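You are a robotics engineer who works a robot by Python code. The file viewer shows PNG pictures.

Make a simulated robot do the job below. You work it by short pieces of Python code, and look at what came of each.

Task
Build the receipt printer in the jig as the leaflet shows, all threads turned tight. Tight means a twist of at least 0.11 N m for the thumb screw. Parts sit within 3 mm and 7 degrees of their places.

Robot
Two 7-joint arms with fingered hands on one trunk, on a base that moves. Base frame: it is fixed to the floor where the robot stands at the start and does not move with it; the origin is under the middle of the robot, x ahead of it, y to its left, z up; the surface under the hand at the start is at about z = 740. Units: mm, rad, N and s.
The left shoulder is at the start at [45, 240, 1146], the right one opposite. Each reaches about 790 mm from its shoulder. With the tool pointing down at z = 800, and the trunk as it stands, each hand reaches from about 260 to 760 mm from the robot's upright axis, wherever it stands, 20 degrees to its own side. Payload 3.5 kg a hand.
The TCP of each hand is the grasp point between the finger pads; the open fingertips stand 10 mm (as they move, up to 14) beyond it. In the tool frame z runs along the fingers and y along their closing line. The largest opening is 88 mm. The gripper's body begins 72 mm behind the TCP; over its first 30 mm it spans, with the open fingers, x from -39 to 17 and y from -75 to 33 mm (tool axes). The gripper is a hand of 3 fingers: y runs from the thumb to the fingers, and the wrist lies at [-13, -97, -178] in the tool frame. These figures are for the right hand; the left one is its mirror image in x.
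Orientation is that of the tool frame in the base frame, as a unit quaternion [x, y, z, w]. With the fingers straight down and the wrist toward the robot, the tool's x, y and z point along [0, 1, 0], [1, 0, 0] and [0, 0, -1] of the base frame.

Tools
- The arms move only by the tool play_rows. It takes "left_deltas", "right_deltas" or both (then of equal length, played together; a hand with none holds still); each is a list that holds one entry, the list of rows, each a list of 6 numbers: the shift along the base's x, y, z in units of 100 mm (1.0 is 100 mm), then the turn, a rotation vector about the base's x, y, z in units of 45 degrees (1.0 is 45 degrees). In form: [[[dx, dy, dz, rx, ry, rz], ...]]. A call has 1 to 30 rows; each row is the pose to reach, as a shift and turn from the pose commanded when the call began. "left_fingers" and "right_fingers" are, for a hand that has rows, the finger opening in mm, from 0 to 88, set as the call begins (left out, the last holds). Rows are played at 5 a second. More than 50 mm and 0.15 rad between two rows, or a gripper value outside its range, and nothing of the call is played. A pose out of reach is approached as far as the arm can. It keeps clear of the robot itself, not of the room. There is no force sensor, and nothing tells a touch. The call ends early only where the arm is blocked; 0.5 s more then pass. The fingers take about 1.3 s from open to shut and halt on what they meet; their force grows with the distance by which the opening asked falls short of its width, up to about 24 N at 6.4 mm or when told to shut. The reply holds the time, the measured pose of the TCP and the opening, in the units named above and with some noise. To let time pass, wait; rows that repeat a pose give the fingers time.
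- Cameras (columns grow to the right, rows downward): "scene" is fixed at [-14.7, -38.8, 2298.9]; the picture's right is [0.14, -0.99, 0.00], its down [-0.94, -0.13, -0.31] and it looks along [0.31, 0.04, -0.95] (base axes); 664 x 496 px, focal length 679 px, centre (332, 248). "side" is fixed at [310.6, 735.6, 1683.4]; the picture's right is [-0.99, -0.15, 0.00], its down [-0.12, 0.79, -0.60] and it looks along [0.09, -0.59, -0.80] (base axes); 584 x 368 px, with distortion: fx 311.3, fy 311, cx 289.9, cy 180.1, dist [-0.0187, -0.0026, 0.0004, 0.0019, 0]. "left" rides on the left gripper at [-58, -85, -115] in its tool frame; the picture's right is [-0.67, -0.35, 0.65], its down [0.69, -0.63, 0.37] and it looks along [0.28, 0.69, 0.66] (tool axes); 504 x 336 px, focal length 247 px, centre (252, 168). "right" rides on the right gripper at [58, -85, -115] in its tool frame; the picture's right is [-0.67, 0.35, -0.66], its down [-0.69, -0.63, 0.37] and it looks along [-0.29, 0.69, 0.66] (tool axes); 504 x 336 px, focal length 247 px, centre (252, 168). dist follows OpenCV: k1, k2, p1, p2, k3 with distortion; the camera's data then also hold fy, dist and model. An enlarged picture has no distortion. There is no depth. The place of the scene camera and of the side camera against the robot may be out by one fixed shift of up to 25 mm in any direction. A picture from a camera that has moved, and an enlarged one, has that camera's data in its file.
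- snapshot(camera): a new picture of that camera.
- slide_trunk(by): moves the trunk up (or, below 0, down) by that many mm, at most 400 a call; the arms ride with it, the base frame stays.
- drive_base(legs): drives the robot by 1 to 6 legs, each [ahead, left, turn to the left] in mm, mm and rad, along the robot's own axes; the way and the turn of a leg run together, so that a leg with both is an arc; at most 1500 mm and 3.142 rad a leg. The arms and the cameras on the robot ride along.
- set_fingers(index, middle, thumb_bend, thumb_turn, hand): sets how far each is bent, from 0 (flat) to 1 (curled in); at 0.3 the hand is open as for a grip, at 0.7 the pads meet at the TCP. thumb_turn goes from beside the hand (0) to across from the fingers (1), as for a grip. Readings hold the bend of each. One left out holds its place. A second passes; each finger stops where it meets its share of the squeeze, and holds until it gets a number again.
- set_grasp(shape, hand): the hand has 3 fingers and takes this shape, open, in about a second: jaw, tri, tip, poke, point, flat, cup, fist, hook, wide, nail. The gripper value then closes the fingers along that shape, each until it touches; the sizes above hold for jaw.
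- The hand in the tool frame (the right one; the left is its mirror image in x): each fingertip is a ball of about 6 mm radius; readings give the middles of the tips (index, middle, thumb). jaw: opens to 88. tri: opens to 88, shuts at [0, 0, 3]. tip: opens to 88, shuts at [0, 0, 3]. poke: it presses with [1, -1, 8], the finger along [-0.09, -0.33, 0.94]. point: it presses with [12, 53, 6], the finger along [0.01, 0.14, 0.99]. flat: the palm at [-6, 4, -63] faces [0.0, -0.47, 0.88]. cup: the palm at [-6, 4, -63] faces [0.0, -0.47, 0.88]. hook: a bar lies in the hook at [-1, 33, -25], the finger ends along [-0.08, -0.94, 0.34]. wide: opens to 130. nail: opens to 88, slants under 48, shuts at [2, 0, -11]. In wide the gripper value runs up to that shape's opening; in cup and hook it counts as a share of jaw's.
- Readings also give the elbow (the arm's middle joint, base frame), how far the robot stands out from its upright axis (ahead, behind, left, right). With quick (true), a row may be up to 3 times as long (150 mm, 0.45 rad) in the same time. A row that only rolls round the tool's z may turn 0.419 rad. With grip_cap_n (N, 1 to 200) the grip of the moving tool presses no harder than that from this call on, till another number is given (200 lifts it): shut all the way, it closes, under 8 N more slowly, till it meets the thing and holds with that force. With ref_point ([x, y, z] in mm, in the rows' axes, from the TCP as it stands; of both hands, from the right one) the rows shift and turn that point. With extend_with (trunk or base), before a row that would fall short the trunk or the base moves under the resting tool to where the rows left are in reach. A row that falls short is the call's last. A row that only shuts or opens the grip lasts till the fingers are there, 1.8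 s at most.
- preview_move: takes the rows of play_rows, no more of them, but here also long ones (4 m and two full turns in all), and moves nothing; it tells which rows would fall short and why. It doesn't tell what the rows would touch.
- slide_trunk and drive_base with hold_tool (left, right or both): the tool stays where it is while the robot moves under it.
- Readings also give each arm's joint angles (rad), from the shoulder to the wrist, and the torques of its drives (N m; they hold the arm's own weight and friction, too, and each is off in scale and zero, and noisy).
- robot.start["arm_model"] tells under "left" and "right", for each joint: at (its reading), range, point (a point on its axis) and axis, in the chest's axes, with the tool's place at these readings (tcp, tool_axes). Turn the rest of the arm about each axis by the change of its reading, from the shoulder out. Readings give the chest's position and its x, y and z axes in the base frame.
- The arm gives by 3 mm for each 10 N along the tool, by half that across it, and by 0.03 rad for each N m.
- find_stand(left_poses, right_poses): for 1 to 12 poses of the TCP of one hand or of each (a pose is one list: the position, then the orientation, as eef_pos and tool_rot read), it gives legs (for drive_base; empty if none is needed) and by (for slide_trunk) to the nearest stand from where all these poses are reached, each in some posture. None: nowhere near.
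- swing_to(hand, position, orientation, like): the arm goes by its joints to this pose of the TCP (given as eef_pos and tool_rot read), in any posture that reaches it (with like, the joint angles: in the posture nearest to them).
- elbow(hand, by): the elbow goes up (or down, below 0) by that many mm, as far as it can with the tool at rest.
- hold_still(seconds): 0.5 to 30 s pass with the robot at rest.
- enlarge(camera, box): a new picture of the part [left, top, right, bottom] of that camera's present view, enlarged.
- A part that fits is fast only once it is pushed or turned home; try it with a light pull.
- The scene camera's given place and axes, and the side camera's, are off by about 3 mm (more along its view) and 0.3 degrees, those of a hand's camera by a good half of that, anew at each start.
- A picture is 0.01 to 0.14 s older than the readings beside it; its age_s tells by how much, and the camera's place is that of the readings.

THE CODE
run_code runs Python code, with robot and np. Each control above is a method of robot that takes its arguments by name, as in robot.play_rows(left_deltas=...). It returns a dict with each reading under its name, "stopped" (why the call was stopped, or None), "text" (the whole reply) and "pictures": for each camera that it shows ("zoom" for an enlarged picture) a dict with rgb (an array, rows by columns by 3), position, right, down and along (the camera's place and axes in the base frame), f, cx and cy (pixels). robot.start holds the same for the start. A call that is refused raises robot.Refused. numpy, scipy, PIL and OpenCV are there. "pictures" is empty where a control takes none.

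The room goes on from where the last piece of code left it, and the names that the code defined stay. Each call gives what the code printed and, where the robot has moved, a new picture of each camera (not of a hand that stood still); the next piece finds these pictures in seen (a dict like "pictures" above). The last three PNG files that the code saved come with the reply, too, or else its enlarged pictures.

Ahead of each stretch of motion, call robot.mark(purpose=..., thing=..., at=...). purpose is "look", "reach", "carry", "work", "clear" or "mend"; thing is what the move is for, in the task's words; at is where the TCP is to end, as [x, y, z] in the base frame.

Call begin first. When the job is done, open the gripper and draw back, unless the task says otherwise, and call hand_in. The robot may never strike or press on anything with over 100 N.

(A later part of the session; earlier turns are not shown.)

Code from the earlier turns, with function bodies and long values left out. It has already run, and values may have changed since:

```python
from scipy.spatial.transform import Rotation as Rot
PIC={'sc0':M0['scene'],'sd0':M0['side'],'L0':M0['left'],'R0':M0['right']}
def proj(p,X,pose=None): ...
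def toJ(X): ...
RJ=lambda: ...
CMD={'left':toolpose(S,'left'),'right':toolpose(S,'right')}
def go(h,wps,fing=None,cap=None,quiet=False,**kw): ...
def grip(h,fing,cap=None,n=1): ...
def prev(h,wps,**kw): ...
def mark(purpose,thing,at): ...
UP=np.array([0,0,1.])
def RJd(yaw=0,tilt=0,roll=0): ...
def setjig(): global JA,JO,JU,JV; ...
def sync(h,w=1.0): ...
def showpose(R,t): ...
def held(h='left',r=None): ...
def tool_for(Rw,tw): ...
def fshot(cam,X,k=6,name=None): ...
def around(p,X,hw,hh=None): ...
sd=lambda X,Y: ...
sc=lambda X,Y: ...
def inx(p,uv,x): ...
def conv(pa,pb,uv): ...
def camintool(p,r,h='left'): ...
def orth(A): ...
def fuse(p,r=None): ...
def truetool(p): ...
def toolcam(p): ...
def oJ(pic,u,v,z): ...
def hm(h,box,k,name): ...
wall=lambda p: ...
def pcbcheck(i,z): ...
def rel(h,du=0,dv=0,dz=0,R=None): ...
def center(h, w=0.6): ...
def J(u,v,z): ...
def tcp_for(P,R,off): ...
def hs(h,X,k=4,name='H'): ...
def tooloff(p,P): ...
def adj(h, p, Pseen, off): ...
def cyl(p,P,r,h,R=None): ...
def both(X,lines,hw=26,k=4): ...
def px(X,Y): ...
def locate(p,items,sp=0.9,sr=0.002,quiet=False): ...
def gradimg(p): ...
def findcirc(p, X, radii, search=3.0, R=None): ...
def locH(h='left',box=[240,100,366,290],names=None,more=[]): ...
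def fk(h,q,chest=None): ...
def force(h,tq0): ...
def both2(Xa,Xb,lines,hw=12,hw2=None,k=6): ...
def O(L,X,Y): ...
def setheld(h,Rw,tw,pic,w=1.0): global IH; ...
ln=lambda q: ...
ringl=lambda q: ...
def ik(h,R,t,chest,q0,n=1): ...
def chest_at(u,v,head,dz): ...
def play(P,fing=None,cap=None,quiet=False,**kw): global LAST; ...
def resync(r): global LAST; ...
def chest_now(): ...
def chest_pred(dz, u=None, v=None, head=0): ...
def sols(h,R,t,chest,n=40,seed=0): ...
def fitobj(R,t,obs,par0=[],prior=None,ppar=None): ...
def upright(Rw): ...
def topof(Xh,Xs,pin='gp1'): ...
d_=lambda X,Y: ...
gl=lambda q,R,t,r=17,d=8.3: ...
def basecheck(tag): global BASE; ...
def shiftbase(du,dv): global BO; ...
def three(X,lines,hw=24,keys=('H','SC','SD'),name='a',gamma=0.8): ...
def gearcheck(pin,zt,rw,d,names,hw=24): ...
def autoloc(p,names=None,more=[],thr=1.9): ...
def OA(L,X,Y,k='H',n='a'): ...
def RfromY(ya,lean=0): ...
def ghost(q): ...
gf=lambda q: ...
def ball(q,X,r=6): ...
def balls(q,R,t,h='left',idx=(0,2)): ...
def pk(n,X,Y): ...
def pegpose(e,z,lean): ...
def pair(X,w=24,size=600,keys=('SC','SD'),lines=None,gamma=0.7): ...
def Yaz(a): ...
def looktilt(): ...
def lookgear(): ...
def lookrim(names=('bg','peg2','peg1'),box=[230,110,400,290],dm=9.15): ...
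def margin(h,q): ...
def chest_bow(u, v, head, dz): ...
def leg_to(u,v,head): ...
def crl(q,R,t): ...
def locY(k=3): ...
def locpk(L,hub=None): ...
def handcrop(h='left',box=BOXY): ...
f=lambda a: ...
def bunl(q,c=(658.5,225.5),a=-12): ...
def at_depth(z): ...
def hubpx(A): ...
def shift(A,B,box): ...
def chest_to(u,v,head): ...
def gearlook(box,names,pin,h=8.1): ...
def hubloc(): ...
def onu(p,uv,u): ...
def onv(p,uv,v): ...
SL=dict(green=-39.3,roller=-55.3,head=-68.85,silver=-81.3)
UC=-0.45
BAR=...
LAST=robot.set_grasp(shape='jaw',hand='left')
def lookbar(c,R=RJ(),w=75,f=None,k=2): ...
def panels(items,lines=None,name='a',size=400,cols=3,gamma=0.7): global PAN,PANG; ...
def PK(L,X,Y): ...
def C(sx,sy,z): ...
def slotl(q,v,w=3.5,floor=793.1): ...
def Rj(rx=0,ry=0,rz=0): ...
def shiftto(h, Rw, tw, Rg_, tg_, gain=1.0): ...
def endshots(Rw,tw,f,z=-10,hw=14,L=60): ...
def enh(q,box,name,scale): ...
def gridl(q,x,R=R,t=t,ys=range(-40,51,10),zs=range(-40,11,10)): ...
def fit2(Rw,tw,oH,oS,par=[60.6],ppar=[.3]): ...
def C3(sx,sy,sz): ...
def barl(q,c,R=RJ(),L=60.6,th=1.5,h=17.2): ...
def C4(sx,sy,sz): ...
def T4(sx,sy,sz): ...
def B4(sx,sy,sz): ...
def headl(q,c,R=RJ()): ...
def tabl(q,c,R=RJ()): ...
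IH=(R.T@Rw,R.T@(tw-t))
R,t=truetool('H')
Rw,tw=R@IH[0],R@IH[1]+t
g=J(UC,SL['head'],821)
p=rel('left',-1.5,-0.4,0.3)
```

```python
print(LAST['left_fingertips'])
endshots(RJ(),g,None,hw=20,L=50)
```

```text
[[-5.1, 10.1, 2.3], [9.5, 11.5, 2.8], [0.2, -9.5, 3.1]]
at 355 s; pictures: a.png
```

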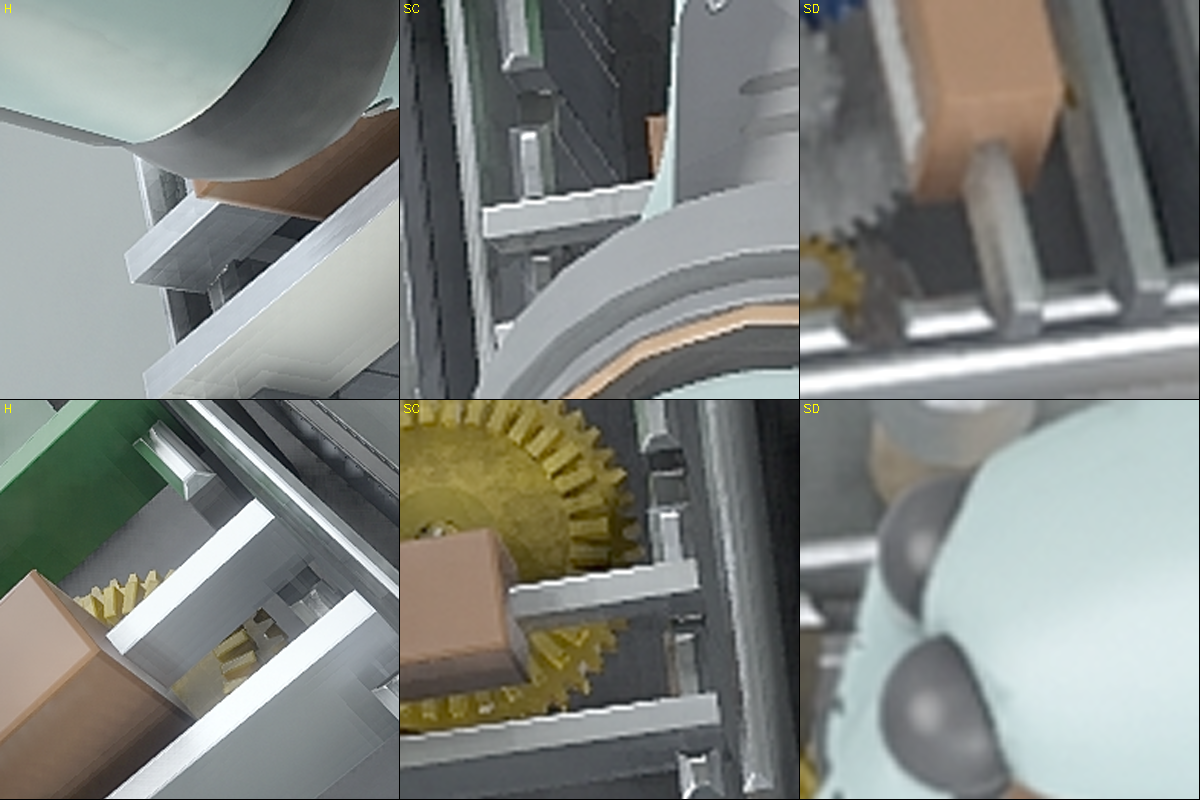

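```python
def T5(sx,sy,sz): return (sx*60.6,sy*1.5,-(9.0,18.4)[sz])
def B5(sx,sy,sz): return (sx*41.9,sy*6,-sz*21)
oH=[PK(T5(-1,1,0),125,255),PK(T5(-1,-1,0),129,284),PK(T5(1,1,0),255,498),PK(T5(1,-1,0),274,516),PK(T5(1,-1,1),311,562),PK(B5(1,1,0),33,569),PK(B5(1,-1,0),97,647)]
oS=[PK(T5(-1,1,0),483,210),PK(T5(-1,-1,0),486,240),PK(T5(1,1,0),695,560),PK(T5(1,-1,0),699,587),PK(B5(1,1,0),494,529),PK(B5(1,-1,0),508,646),
PK(T5(-1,1,0),1012,301),PK(T5(-1,-1,0),1043,298),PK(B5(-1,-1,0),1063,88),PK(B5(-1,1,0),936,100)]
Rw,tw=fit2(RJ(),g,oH,oS,[],None); print(RJ().T@PIC['H']['perr'][:3])
R,t=truetool('H')
for b in LAST['left_fingertips']: print(Rw.T@(R@b+t-tw), toJ(R@b+t))
for s in(-1,1): print(toJ(tw+Rw@[s*57,0,-18.4]),toJ(tw+Rw@[s*60.6,0,-18.4]))
```

```text
res/sigma [-1.  -0.1  0.6  0.  -1.6  0.9 -1.4  0.6  2.5 -1.2 -0.   0.   0.9 -0.2] par []
J [ -1.37 -67.71 820.  ] rot [ 1.4  -0.73  1.27]
res/sigma [ 0.  -1.   0.2 -1.1  0.5 -0.2  0.5  0.8 -0.1 -1.   0.6 -0.3  1.3  2.4  1.   2.1 -1.1 -2.   1.5 -1. ] par []
J [ -1.3  -68.92 820.32] rot [ 1.79 -0.77  0.7 ]
res/sigma [-1.  -0.1  0.6  0.  -1.6  0.9 -1.4  0.6  2.5 -1.2 -0.   0.   0.9 -0.3] par []
J [ -1.3  -68.92 820.31] rot [ 1.4  -0.72  1.28]
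res/sigma [ 0.  -1.   0.2 -1.1  0.5 -0.2  0.5  0.8 -0.1 -1.   0.6 -0.3  1.3  2.4  1.   2.1 -1.1 -2.   1.5 -1. ] par []
J [ -1.3  -68.92 820.32] rot [ 1.79 -0.77  0.7 ]
res/sigma [-0.7 -2.3  0.8 -2.1 -1.3  0.9 -1.1  0.9  3.2 -1.2 -0.7  0.3  0.   0.9  0.2  0.4  0.3  0.2  0.2 -1.   0.2  0.  -0.6 -1.5  0.2 -0.9  2.7  2.4  2.4  2.1 -0.1 -2.1  2.5
 -0.8] par []
J [ -1.36 -69.01 820.52] rot [ 1.54 -1.03  0.9 ]
[ 0.07 -1.22  0.32]
[ 5.91  9.47 -1.85] [  4.43 -59.4  819.03]
[-8.67 11.07 -2.49] [-10.15 -58.01 818.17]
[ 0.41 -9.99 -3.77] [ -0.73 -78.89 816.49]
[-58.01 -69.39 801.09] [-61.61 -69.44 801.03]
[ 55.95 -67.63 803.17] [ 59.55 -67.58 803.23]
at 355 s; pictures: none, as the robot has not moved
```

```python
Rc,tc=CMD['left']
p=(tc-JV*0.3+UP*0.3,Rot.from_euler('z',-1.4,degrees=True).as_matrix()@Rc)
mark('carry','print head',p[0])
play({'left':[p,p]})
fshot('scene',tw,6,name='SC'); fshot('side',tw,6,name='SD')
g=J(UC,SL['head'],820.3)
panels([(k,g+JU*e-UP*12,12) for e in(-57,57) for k in('SC','SD')],lines=lambda q: tabl(q,g),name='b',size=300,cols=4)
```

```text
left t=355.9 J [  0.37 -68.38 819.7 ] off [0.22 0.73 1.17] rot off [ 0.14 -0.02  0.13] open 7.9
at 356 s; pictures: scene, side, b.png
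```

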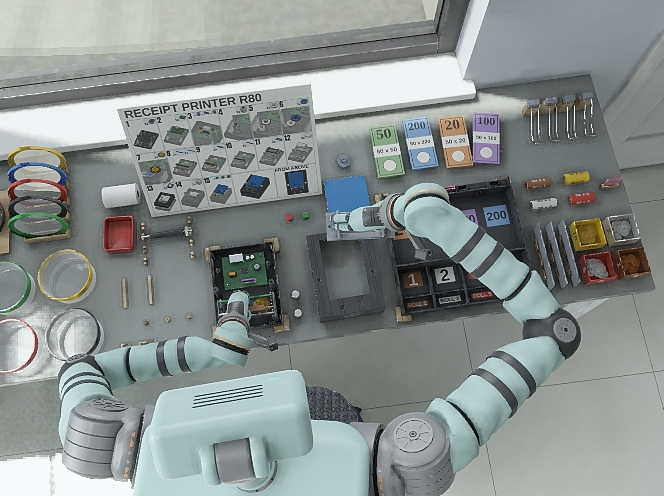

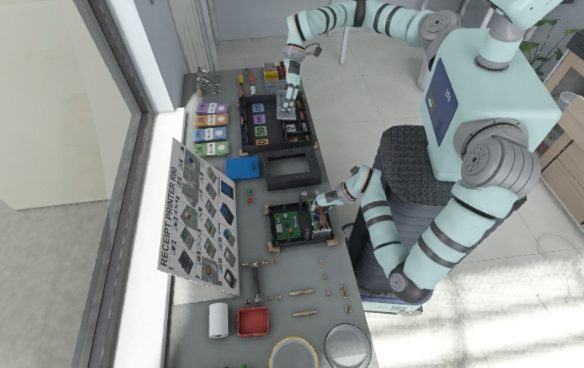

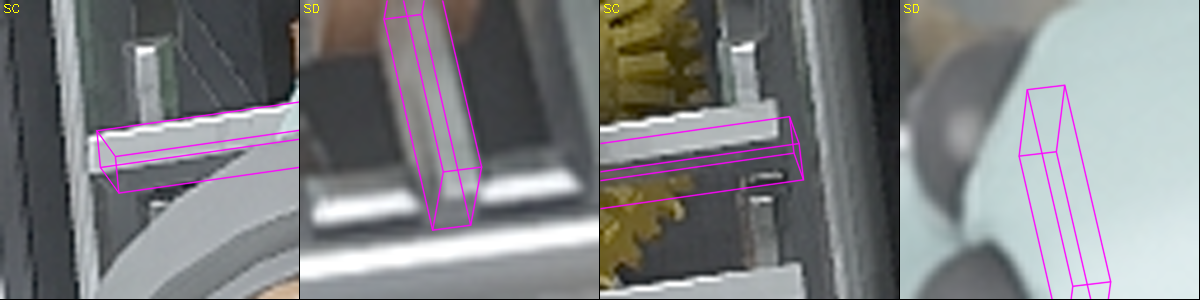

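```python
X=J(57,SL['head'],805)
hs('left',X,6,'H'); hs('right',X,6,'HR')
panels([('H',X,16),('SC',X,16),('HR',X,24)],name='a',gamma=0.6)
```

```text
at 356 s; pictures: a.png
```

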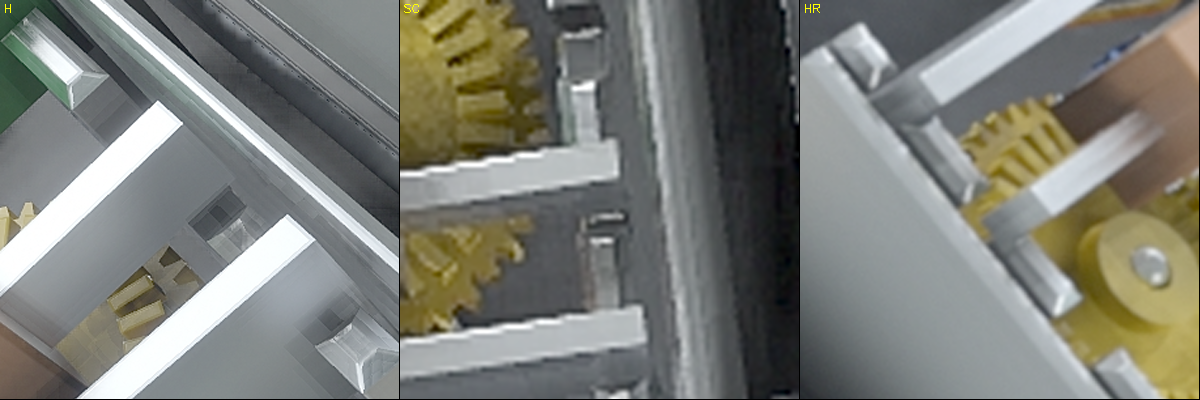

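```python
endshots(RJ(),g,None,hw=20,L=50)
```

```text
at 356 s; pictures: a.png
```

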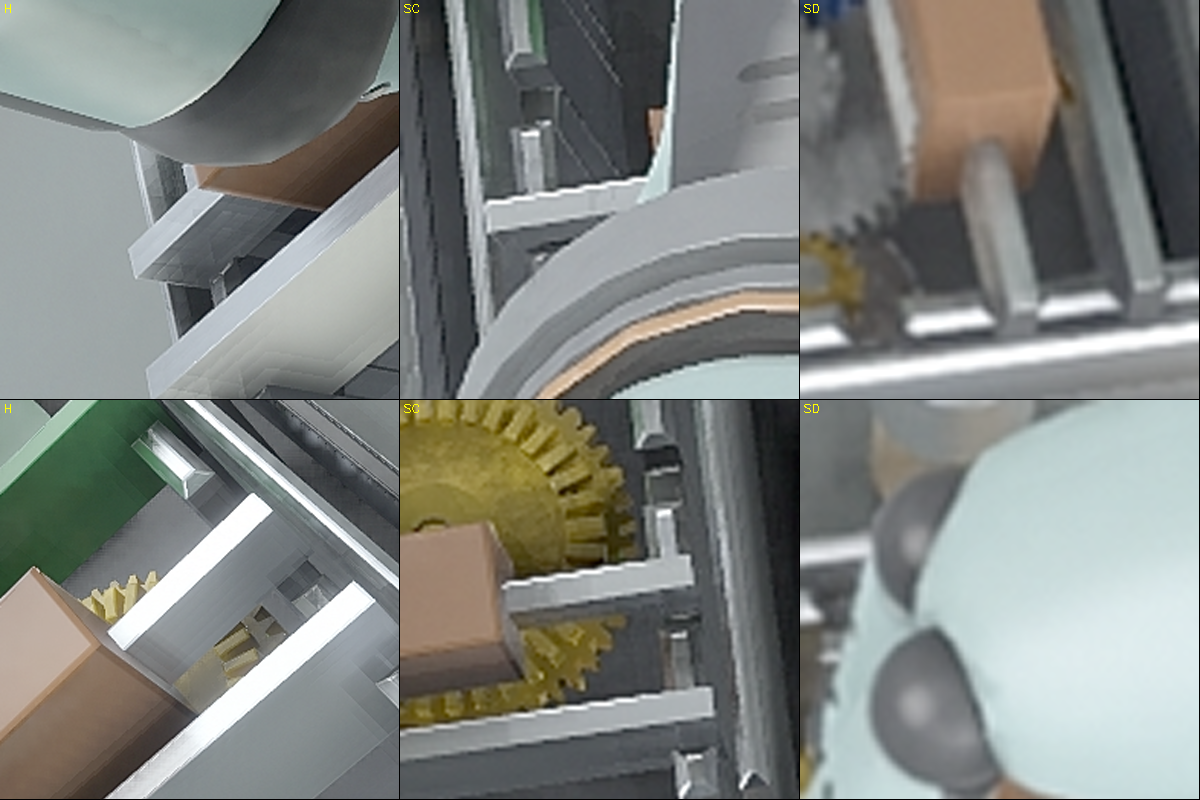

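```python
Rc,tc=CMD['left']
p=(tc-JV*0.4+JU*0.3+UP*2.0,Rot.from_rotvec(JV*np.radians(0.7)).as_matrix()@Rot.from_euler('z',-0.6,degrees=True).as_matrix()@Rc)
mark('mend','print head',p[0])
play({'left':[p,p]})
fshot('scene',tw,6,name='SC'); fshot('side',tw,6,name='SD'); hs('right',X,6,'HR')
g=J(UC,SL['head'],821)
panels([('SC',g-JU*57-UP*12,12),('SD',g-JU*57-UP*12,12),('SC',g+JU*57-UP*12,12),('HR',X,16)],lines=lambda q: tabl(q,g) if q['cam']!='right' else [],name='b',size=300,cols=4)
```

```text
left t=356.5 J [ -0.71 -69.21 820.8 ] off [-1.16  0.31  0.27] rot off [ 0.22 -0.22  0.18] open 7.9
at 357 s; pictures: scene, side, b.png
```

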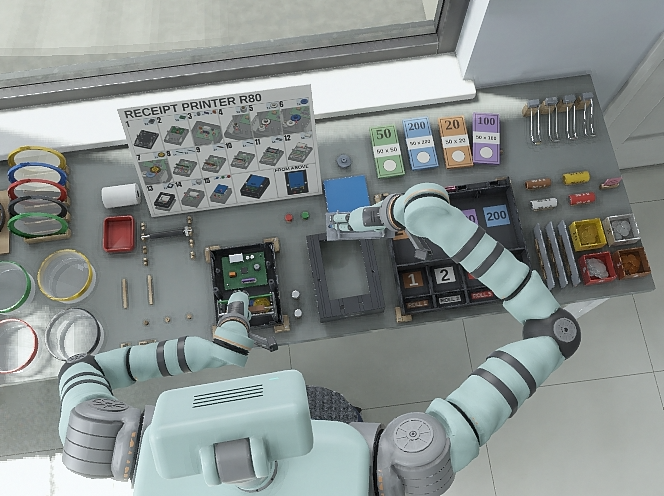

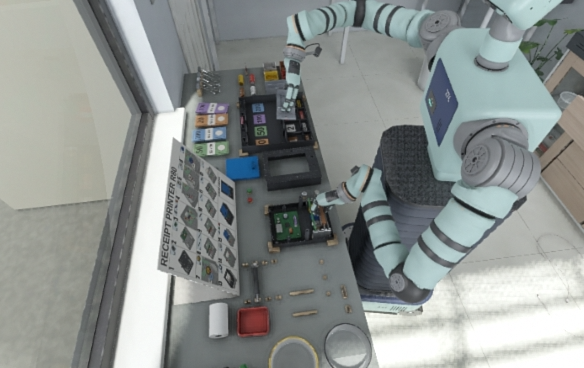

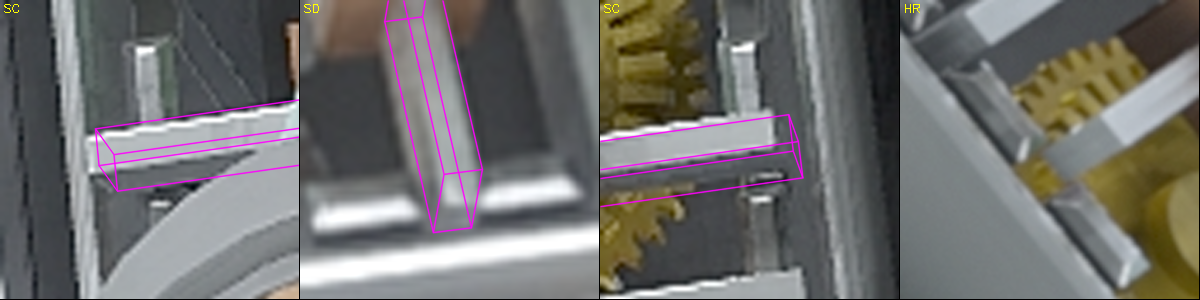

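```python
p=rel('left',0.3,0,-0.8)
mark('carry','print head',p[0])
play({'left':[p,p]},{'left':14})
fshot('scene',tw,6,name='SC'); fshot('side',tw,6,name='SD'); hs('right',X,6,'HR')
g=J(UC,SL['head'],811.8)
panels([('SC',g-JU*57-UP*12,12),('SD',g-JU*57-UP*12,12),('SC',g+JU*57-UP*12,12),('HR',X,16)],lines=lambda q: tabl(q,g) if q['cam']!='right' else [],name='b',size=300,cols=4)
```

```text
left t=358.0 J [ -0.38 -69.52 820.5 ] off [-1.13  0.    0.77] rot off [ 0.16 -0.12  0.18] open 15.4
at 358 s; pictures: scene, left, side, b.png
```

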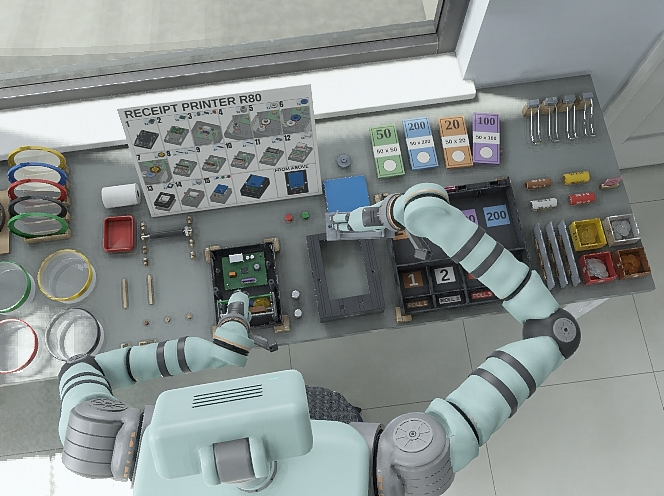

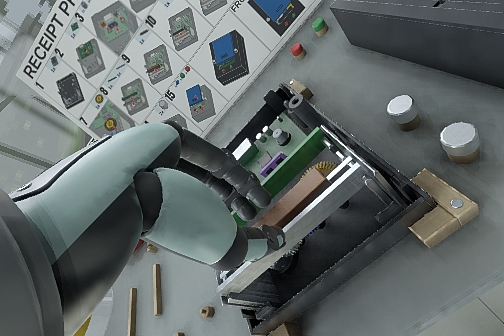

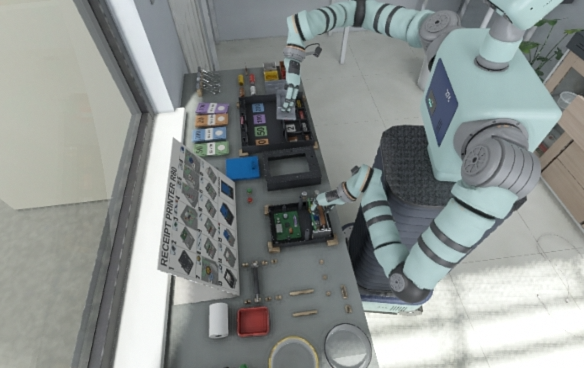

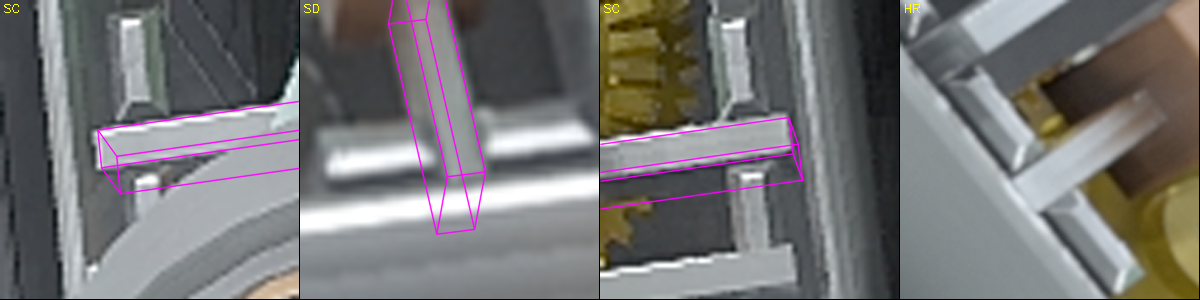

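```python
c=toJ(CMD['left'][1])
mark('clear','print head',J(c[0],c[1],845))
Rg=RJd(0,-1)
tg=J(-168.0,160.3,773)
wps=[(J(c[0],c[1],848),CMD['left'][0],14),(J(-110,60,850),RJd(0,-1),30),(J(-168.0,160.3,812),Rg,25),(tg,Rg)]
r=prev('left',wps,slow0=8,slow=10,vslow=8)
def cyl(q,c,R,x0,x1,r,col=(255,0,255)):
    A=np.linspace(0,2*np.pi,41); out=[]
    for x in(x0,x1): out.append((proj(q,np.stack([0*A+x,r*np.cos(A),r*np.sin(A)],1)@R.T+c),col))
    e=R.T@(q['position']-c); d=np.hypot(e[1],e[2]); a0=np.arctan2(e[2],e[1]); da=np.arccos(r/d)
    for a in(a0+da,a0-da): out.append((proj(q,np.array([[x,r*np.cos(a),r*np.sin(a)] for x in(x0,x1)])@R.T+c),col))
    return out
def roll_l(q,c,R=RJ()): return cyl(q,c,R,-40.5,40.5,7)+cyl(q,c,R,-60.6,-40.5,2.5)+cyl(q,c,R,51,60.6,2.5)+cyl(q,c,R,45,51,11.75)
if 'every row' in r['text']:
    go('left',wps[:1] and wps,fing=20,slow0=8,slow=10,vslow=8) if mark('reach','platen roller',tg) is None else None
    print(LAST['left_fingertips'])
    lookbar(BAR['roller'],w=66,f=lambda q: roll_l(q,BAR['roller'])); print(toJ(truetool('H')[1]))
    fshot('scene',g,6,name='a1'); fshot('side',g,6,name='a2')
    panels([(k,g+JV*12-UP*10,68) for k in('a1','a2')],name='b',size=600,cols=2)
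```

```text
13 rows: every row is in reach
left fingertips at the last pose, as now bent (base frame): [[490.0, 426.0, 770.0], [487.0, 439.0, 770.0], [464.0, 423.0, 770.0]]
left t=361.0 J [-170.74  160.56  772.1 ] off [-2.74  0.26 -0.9 ] rot off [ 0.19 -0.25 -0.1 ] open 20.3 
[[-5.6, 16.3, 3.9], [9.2, 15.7, 2.9], [-0.2, -16.9, 3.3]]
[-170.61  160.87  771.9 ]
at 361 s; pictures: scene, left, side, a.png, bc.png, b.png
```

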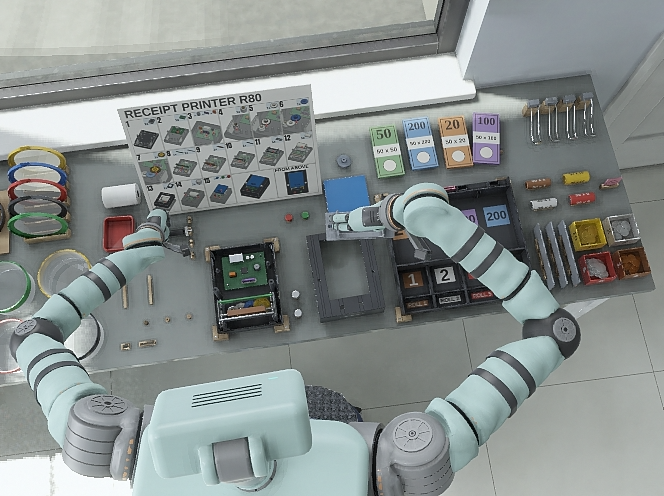

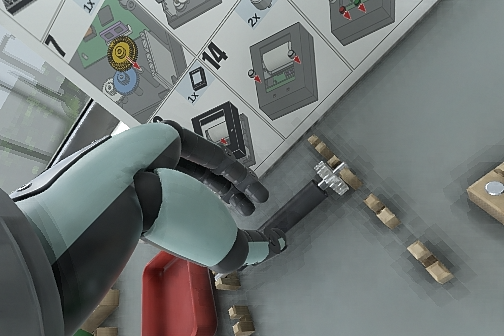

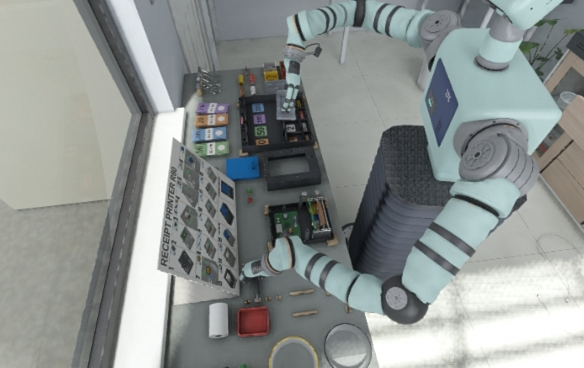

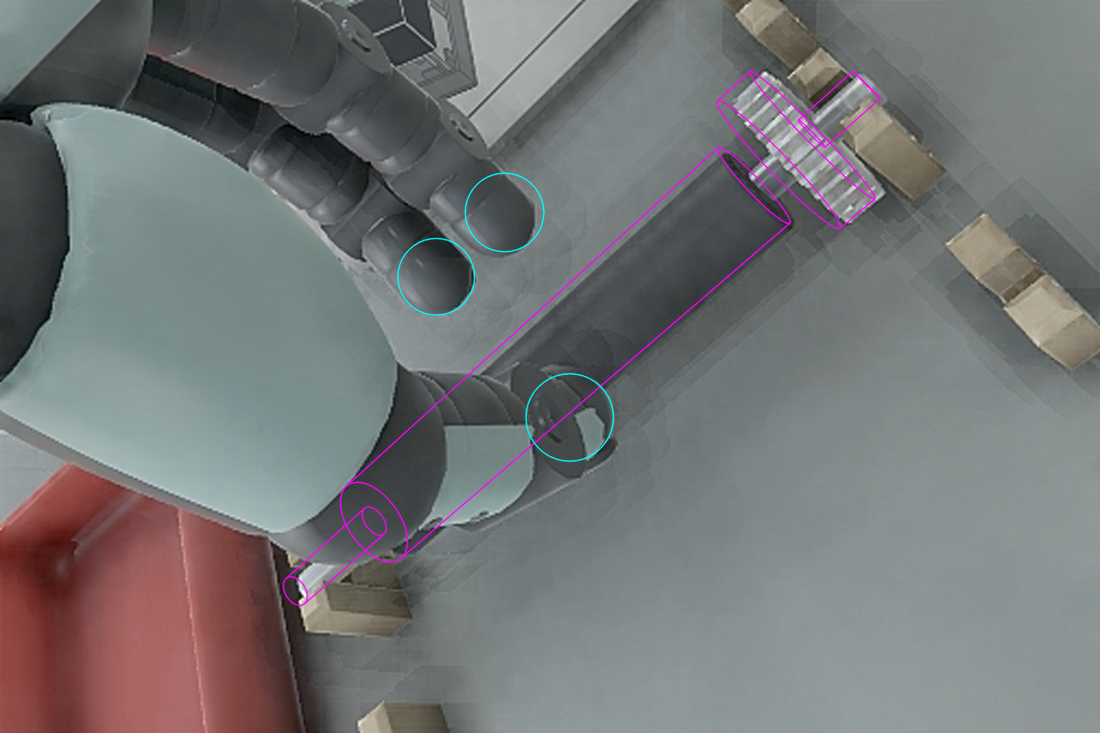

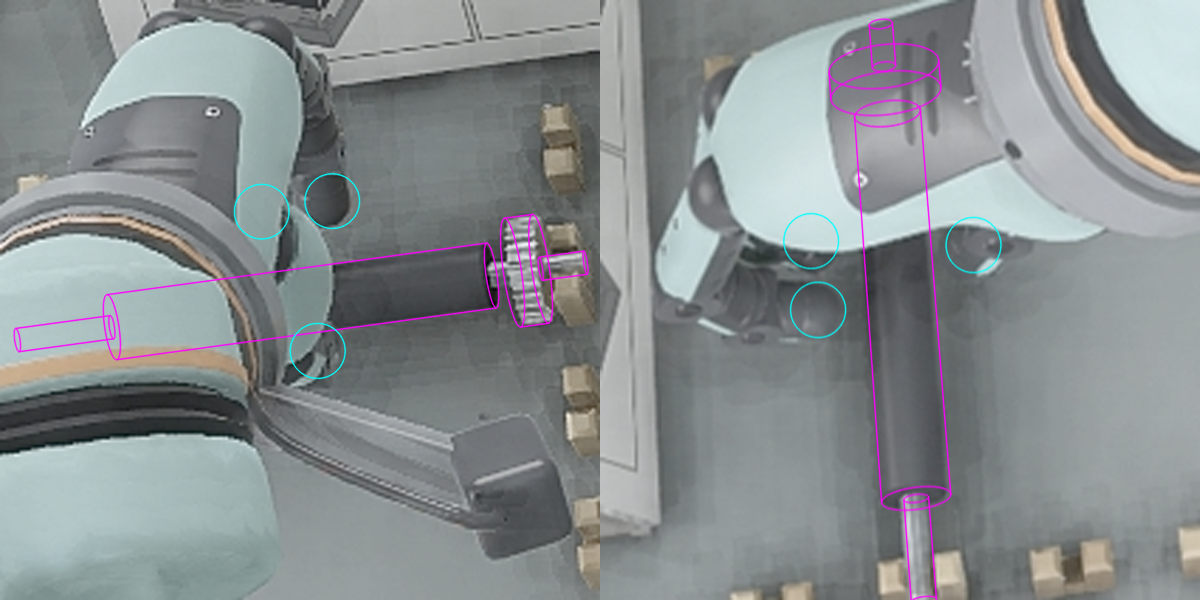

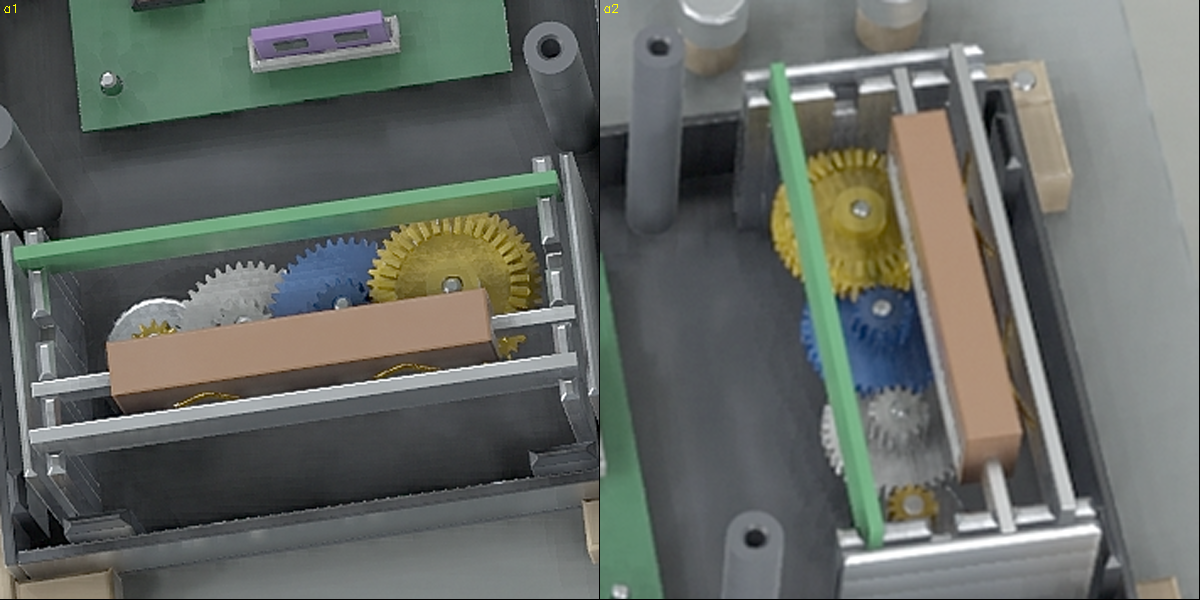

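```python
p2=rel('left',0,-0.2,-13.8)
mark('reach','platen roller',p2[0])
go('left',[p2],slow=20,vslow=5)
hs('left',BAR['roller'],2,'H'); c=toJ(truetool('H')[1]); print(c)
if abs(c[1]-160.3)<1.8 and 757.8<c[2]<759.6:
    grip('left',0,cap=4,n=2); print(LAST['left_fingertips'])
lookbar(BAR['roller'],w=66,f=lambda q: roll_l(q,BAR['roller'])); print(toJ(truetool('H')[1]))
```

```text
left t=361.9 J [-169.98  160.65  759.1 ] off [-1.98  0.55 -0.1 ] rot off [ 0.19 -0.25 -0.1 ] open 20.3 
[-170.51  160.64  758.82]
left t=363.1 J [-169.79  160.59  759.3 ] off [-1.79  0.49  0.1 ] rot off [ 0.19 -0.25 -0.1 ] open 10.2 
[[-5.6, 12.3, 2.5], [9.4, 12.0, 3.3], [0.1, -10.8, 3.1]]
[-170.32  160.56  759.08]
at 363 s; pictures: scene, left, side, a.png, bc.png
```

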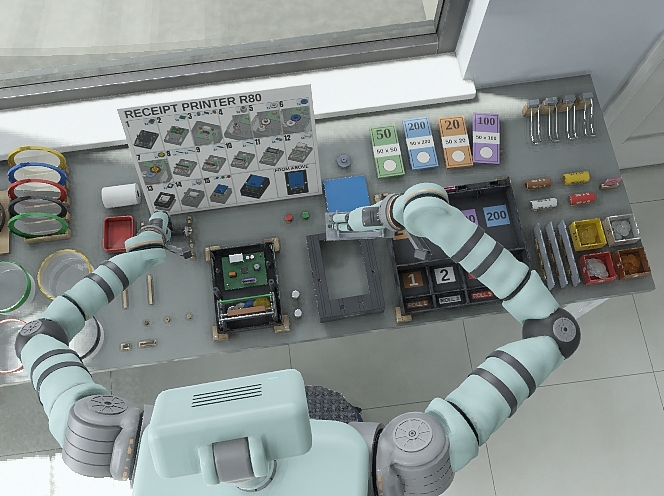

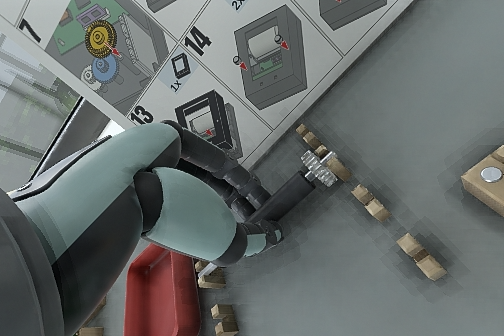

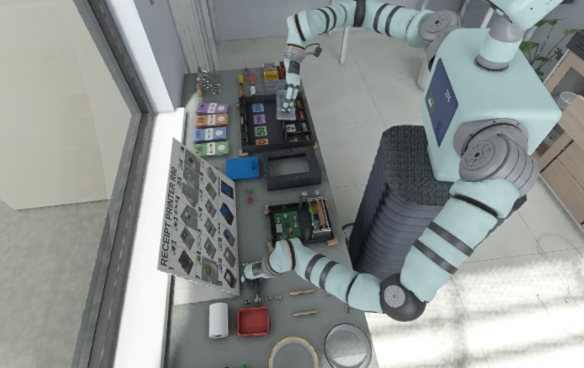

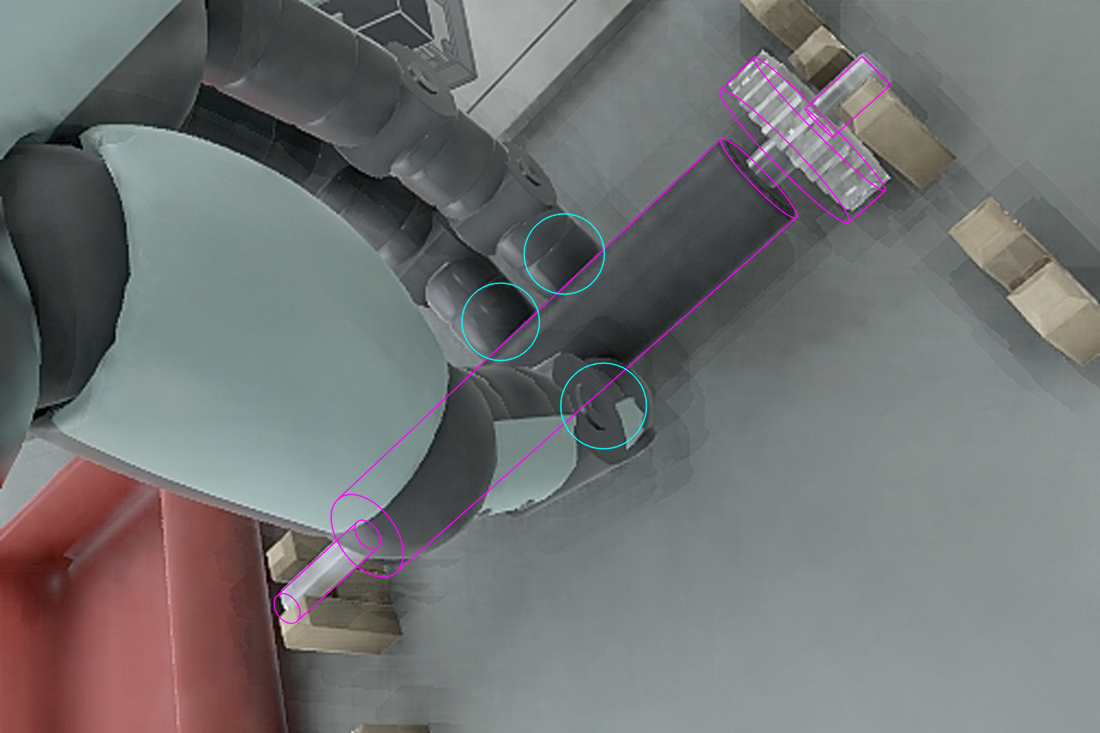

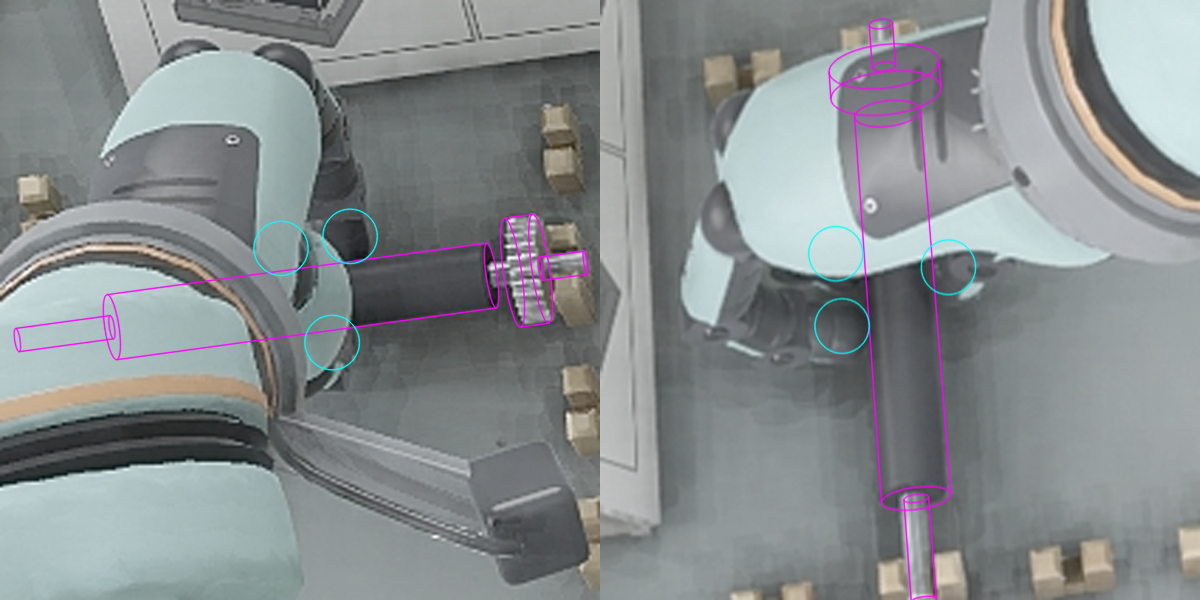

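```python
R,t=truetool('H')
IH=(R.T@Rj(0),R.T@(BAR['roller']-t)); print(IH[1])
c=toJ(CMD['left'][1])
Rh=RJd(0,-1)
tg=J(UC+5.3+1.8,SL['roller']+0.6,830)
wps=[(J(c[0],c[1],790),Rg,10),(J(c[0]+25,c[1]-40,850),Rh,30),(J(UC+7.1,SL['roller']+0.6,854),Rh,18),(tg,Rh)]
r=prev('left',wps,slow0=12,slow=10,vslow=8)
if 'every row' in r['text']:
    mark('carry','platen roller',tg)
    go('left',wps,slow0=12,slow=10,vslow=8)
    print(LAST['left_fingertips'],LAST['left_joint angles'])
    hs('left',tg,2,'H'); R,t=truetool('H'); Rw,tw=R@IH[0],R@IH[1]+t; showpose(Rw,tw)
    fshot('scene',tw,6,name='SC'); fshot('side',tw,6,name='SD')
    panels([(k,tw+Rw@[e,0,0],18) for e in (-52,52) for k in('H','SC','SD')],lines=lambda q: roll_l(q,tw,Rw))
```

```text
[ 5.29 -0.53  3.04]
13 rows: every row is in reach
left fingertips at the last pose, as now bent (base frame): [[334.0, 197.0, 827.0], [330.0, 210.0, 827.0], [310.0, 195.0, 826.0]]
left t=366.2 J [  4.5  -53.86 829.7 ] off [-2.15  0.84 -0.3 ] rot off [ 0.28 -0.19 -0.09] open 10.2 
[[-3.9, 10.5, 3.0], [9.7, 10.7, 3.1], [0.1, -10.8, 3.1]] [0.466, 0.569, -1.086, 2.108, 0.634, -2.054, 2.155]
J [ -0.95 -54.22 826.54] rot [-0.    0.09 -0.04]
at 366 s; pictures: scene, left, side, a.png
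```

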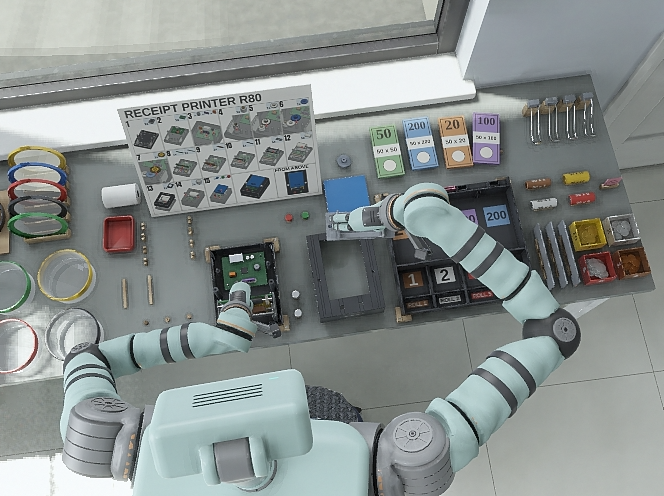

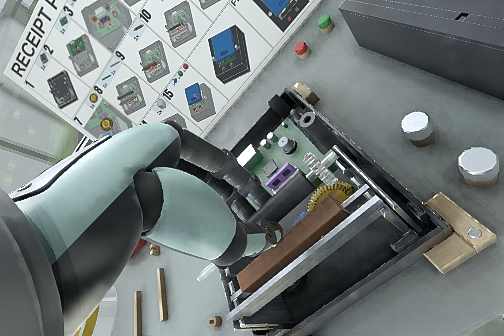

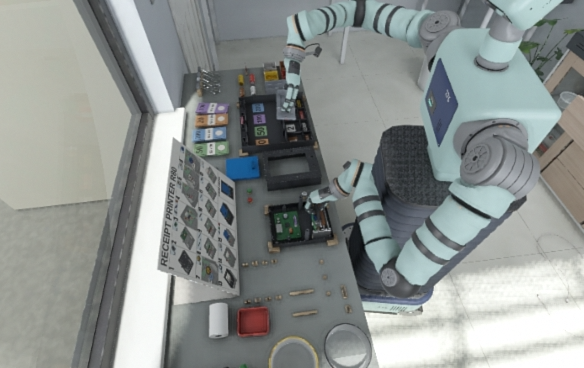

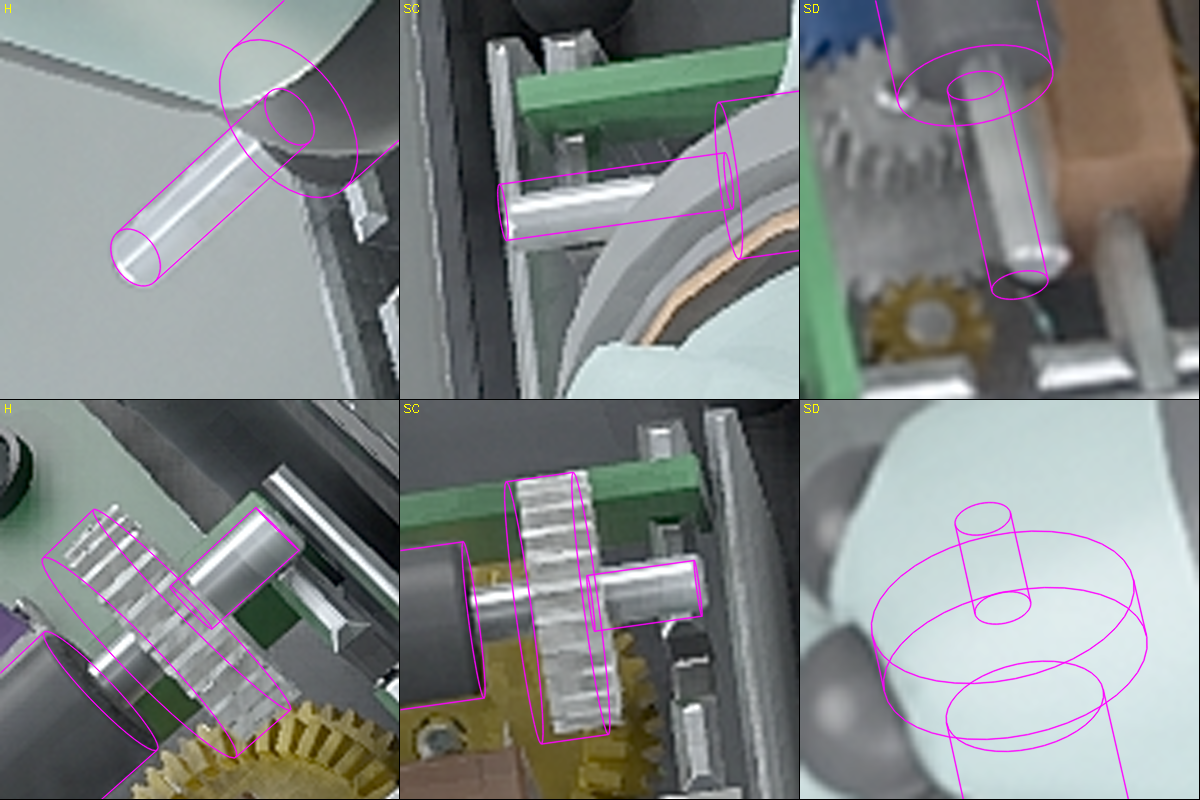

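```python
oH=[PK((-60.6,0,0),137,263),PK((60.6,0,0),281,531),PK((40.5,0,0),101,690)]
oS=[PK((-60.6,0,0),507,226),PK((60.6,0,0),699,584),PK((-60.6,0,0),1041,262),PK((-40.5,0,0),988,72)]
Rw,tw=fit2(Rw,tw,oH,oS,[],None); print(RJ().T@PIC['H']['perr'][:3])
for s in(-1,1): print(toJ(tw+Rw@[s*60.6,0,0]))
R,t=truetool('H')
for b in LAST['left_fingertips']: print(Rw.T@(R@b+t-tw), toJ(R@b+t))
panels([(k,tw+Rw@[e,0,0],18) for e in (-52,52) for k in('H','SC','SD')],lines=lambda q: roll_l(q,tw,Rw)+slotl(q,SL['roller'],5.4,795.3))
```

```text
res/sigma [-0.3 -0.3 -1.  -1.1  1.3  1.4] par []
J [ -0.84 -54.79 826.75] rot [-0.   -0.03 -0.02]
res/sigma [-0.4 -0.5  0.8  0.1 -0.8  1.8  1.2 -1.5] par []
J [ -0.5  -55.15 828.44] rot [-0.    0.11  0.66]
res/sigma [-0.2 -0.3 -1.  -1.1  1.3  1.4] par []
J [ -0.5  -55.14 828.42] rot [-0.   -0.01 -0.01]
res/sigma [-0.4 -0.5  0.7  0.  -0.7  1.8  1.2 -1.5] par []
J [ -0.5  -55.15 828.44] rot [-0.    0.12  0.67]
res/sigma [-0.7  2.3 -1.2 -1.4  2.2  0.5 -0.6 -1.9  1.   0.7 -2.2  2.  -0.  -1.1] par []
J [ -0.51 -54.96 828.05] rot [-0.01  0.51  0.52]
[ 0.34 -0.38  1.72]
[-61.1  -55.51 828.59]
[ 60.09 -54.42 827.51]
[ 9.2  11.29  0.61] [  8.6  -43.59 828.58]
[-4.39 11.63  0.34] [ -5.   -43.37 828.43]
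[ 4.99 -9.96 -0.01] [  4.57 -64.88 827.99]
at 366 s; pictures: a.png
```

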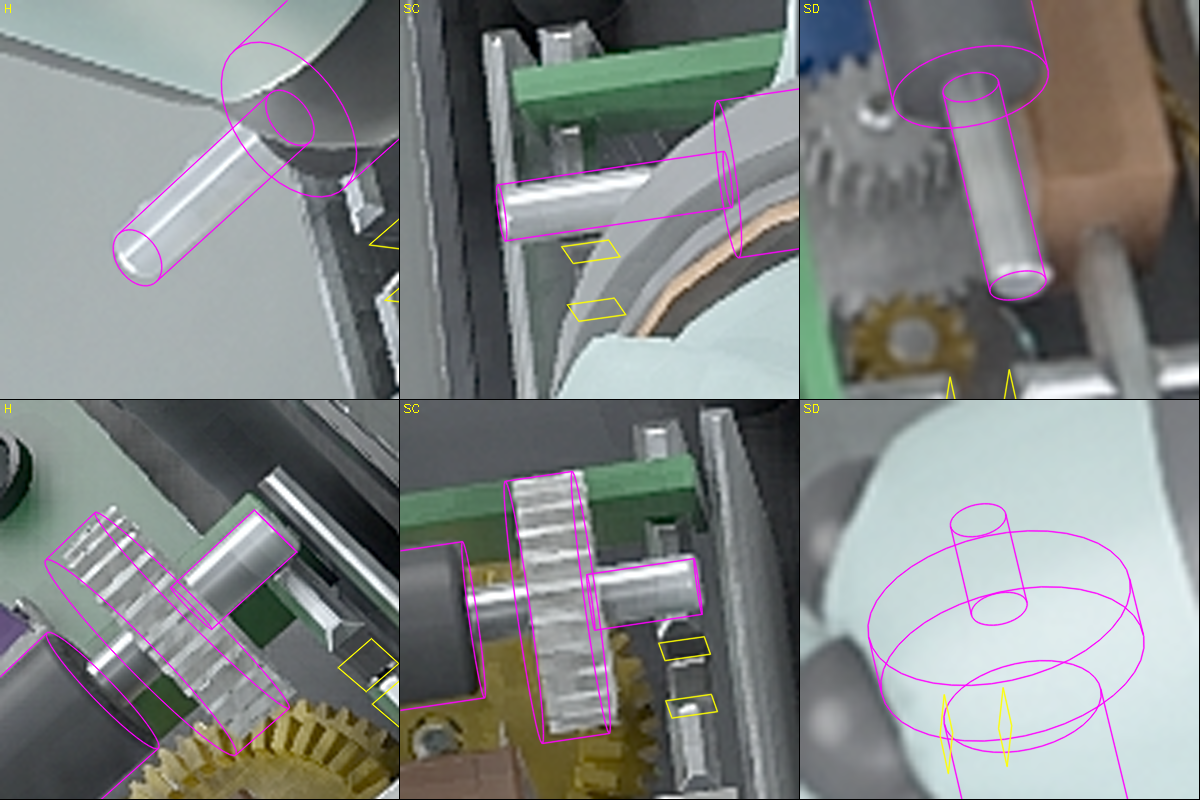

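```python
Rw,tw=Rj(0,0.3,0.6),J(-0.5,-55.05,828.3)
PIC['H'].pop('perr',None); R,t=truetool('H'); IH=(R.T@Rw,R.T@(tw-t)); print(IH[1])
p=shiftto('left',Rw,tw,RJ(),J(UC,SL['roller']+0.3,818.6),gain=0.0)
mark('carry','platen roller',p[0])
go('left',[p],slow=12,vslow=4)
fshot('scene',tw,6,name='SC'); fshot('side',tw,6,name='SD'); hs('right',J(57,-55,812),6,'HR')
g=J(UC,SL['roller'],818.6)
panels([('SC',g-JU*55,14),('SD',g-JU*55,14),('SC',g+JU*55,14)],lines=lambda q: roll_l(q,g),name='b')
```

```text
[ 4.83 -1.32  1.27]
left t=367.3 J [  5.55 -55.21 822.  ] off [-1.09 -0.44  1.66] rot off [0.19 0.05 0.  ] open 10.1
at 367 s; pictures: scene, left, side, b.png
```

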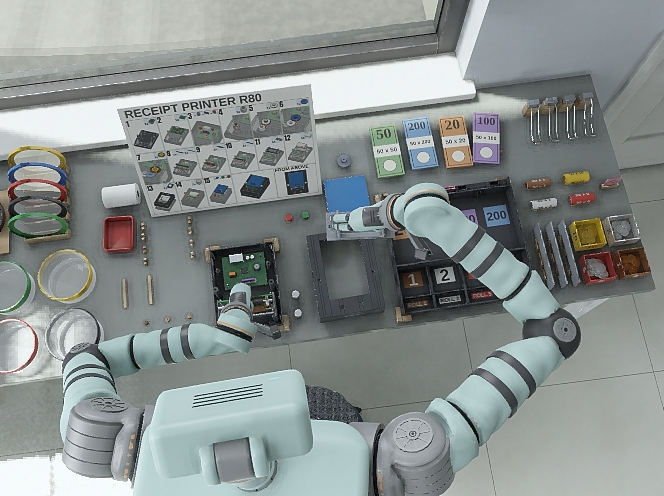

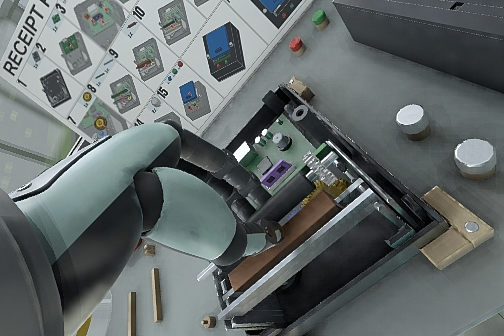

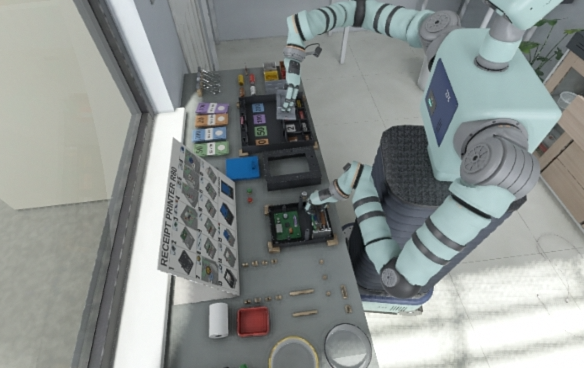

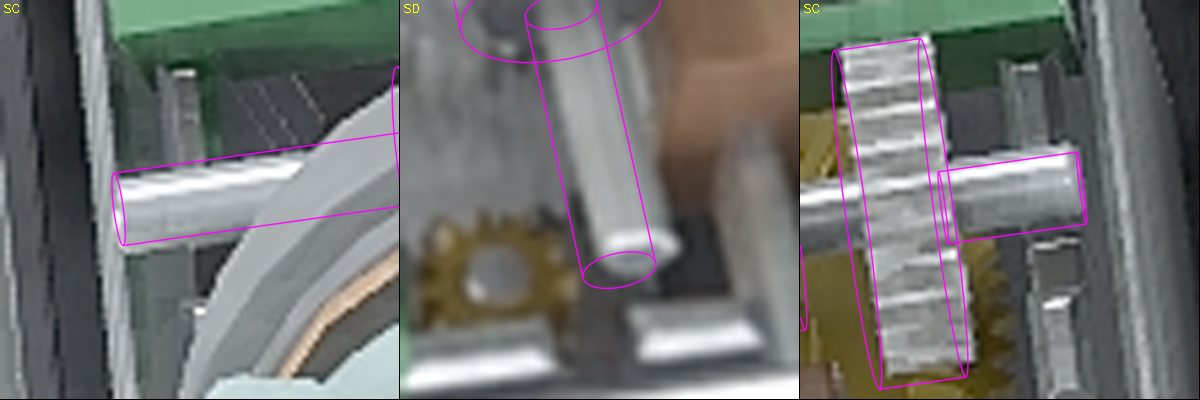

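```python
Rc,tc=CMD['left']
p=(tc+JV*0.6-UP*1.8,Rot.from_euler('z',-0.3,degrees=True).as_matrix()@Rc)
mark('carry','platen roller',p[0])
play({'left':[p,p]})
fshot('scene',tw,6,name='SC'); fshot('side',tw,6,name='SD')
panels([('SC',g-JU*55,14),('SD',g-JU*55,14),('SC',g+JU*55,14)],lines=lambda q: roll_l(q,g),name='b')
```

```text
left t=367.8 J [  4.63 -54.11 821.  ] off [-2.01  0.07  2.46] rot off [0.19 0.05 0.23] open 10.2
at 368 s; pictures: scene, side, b.png
```

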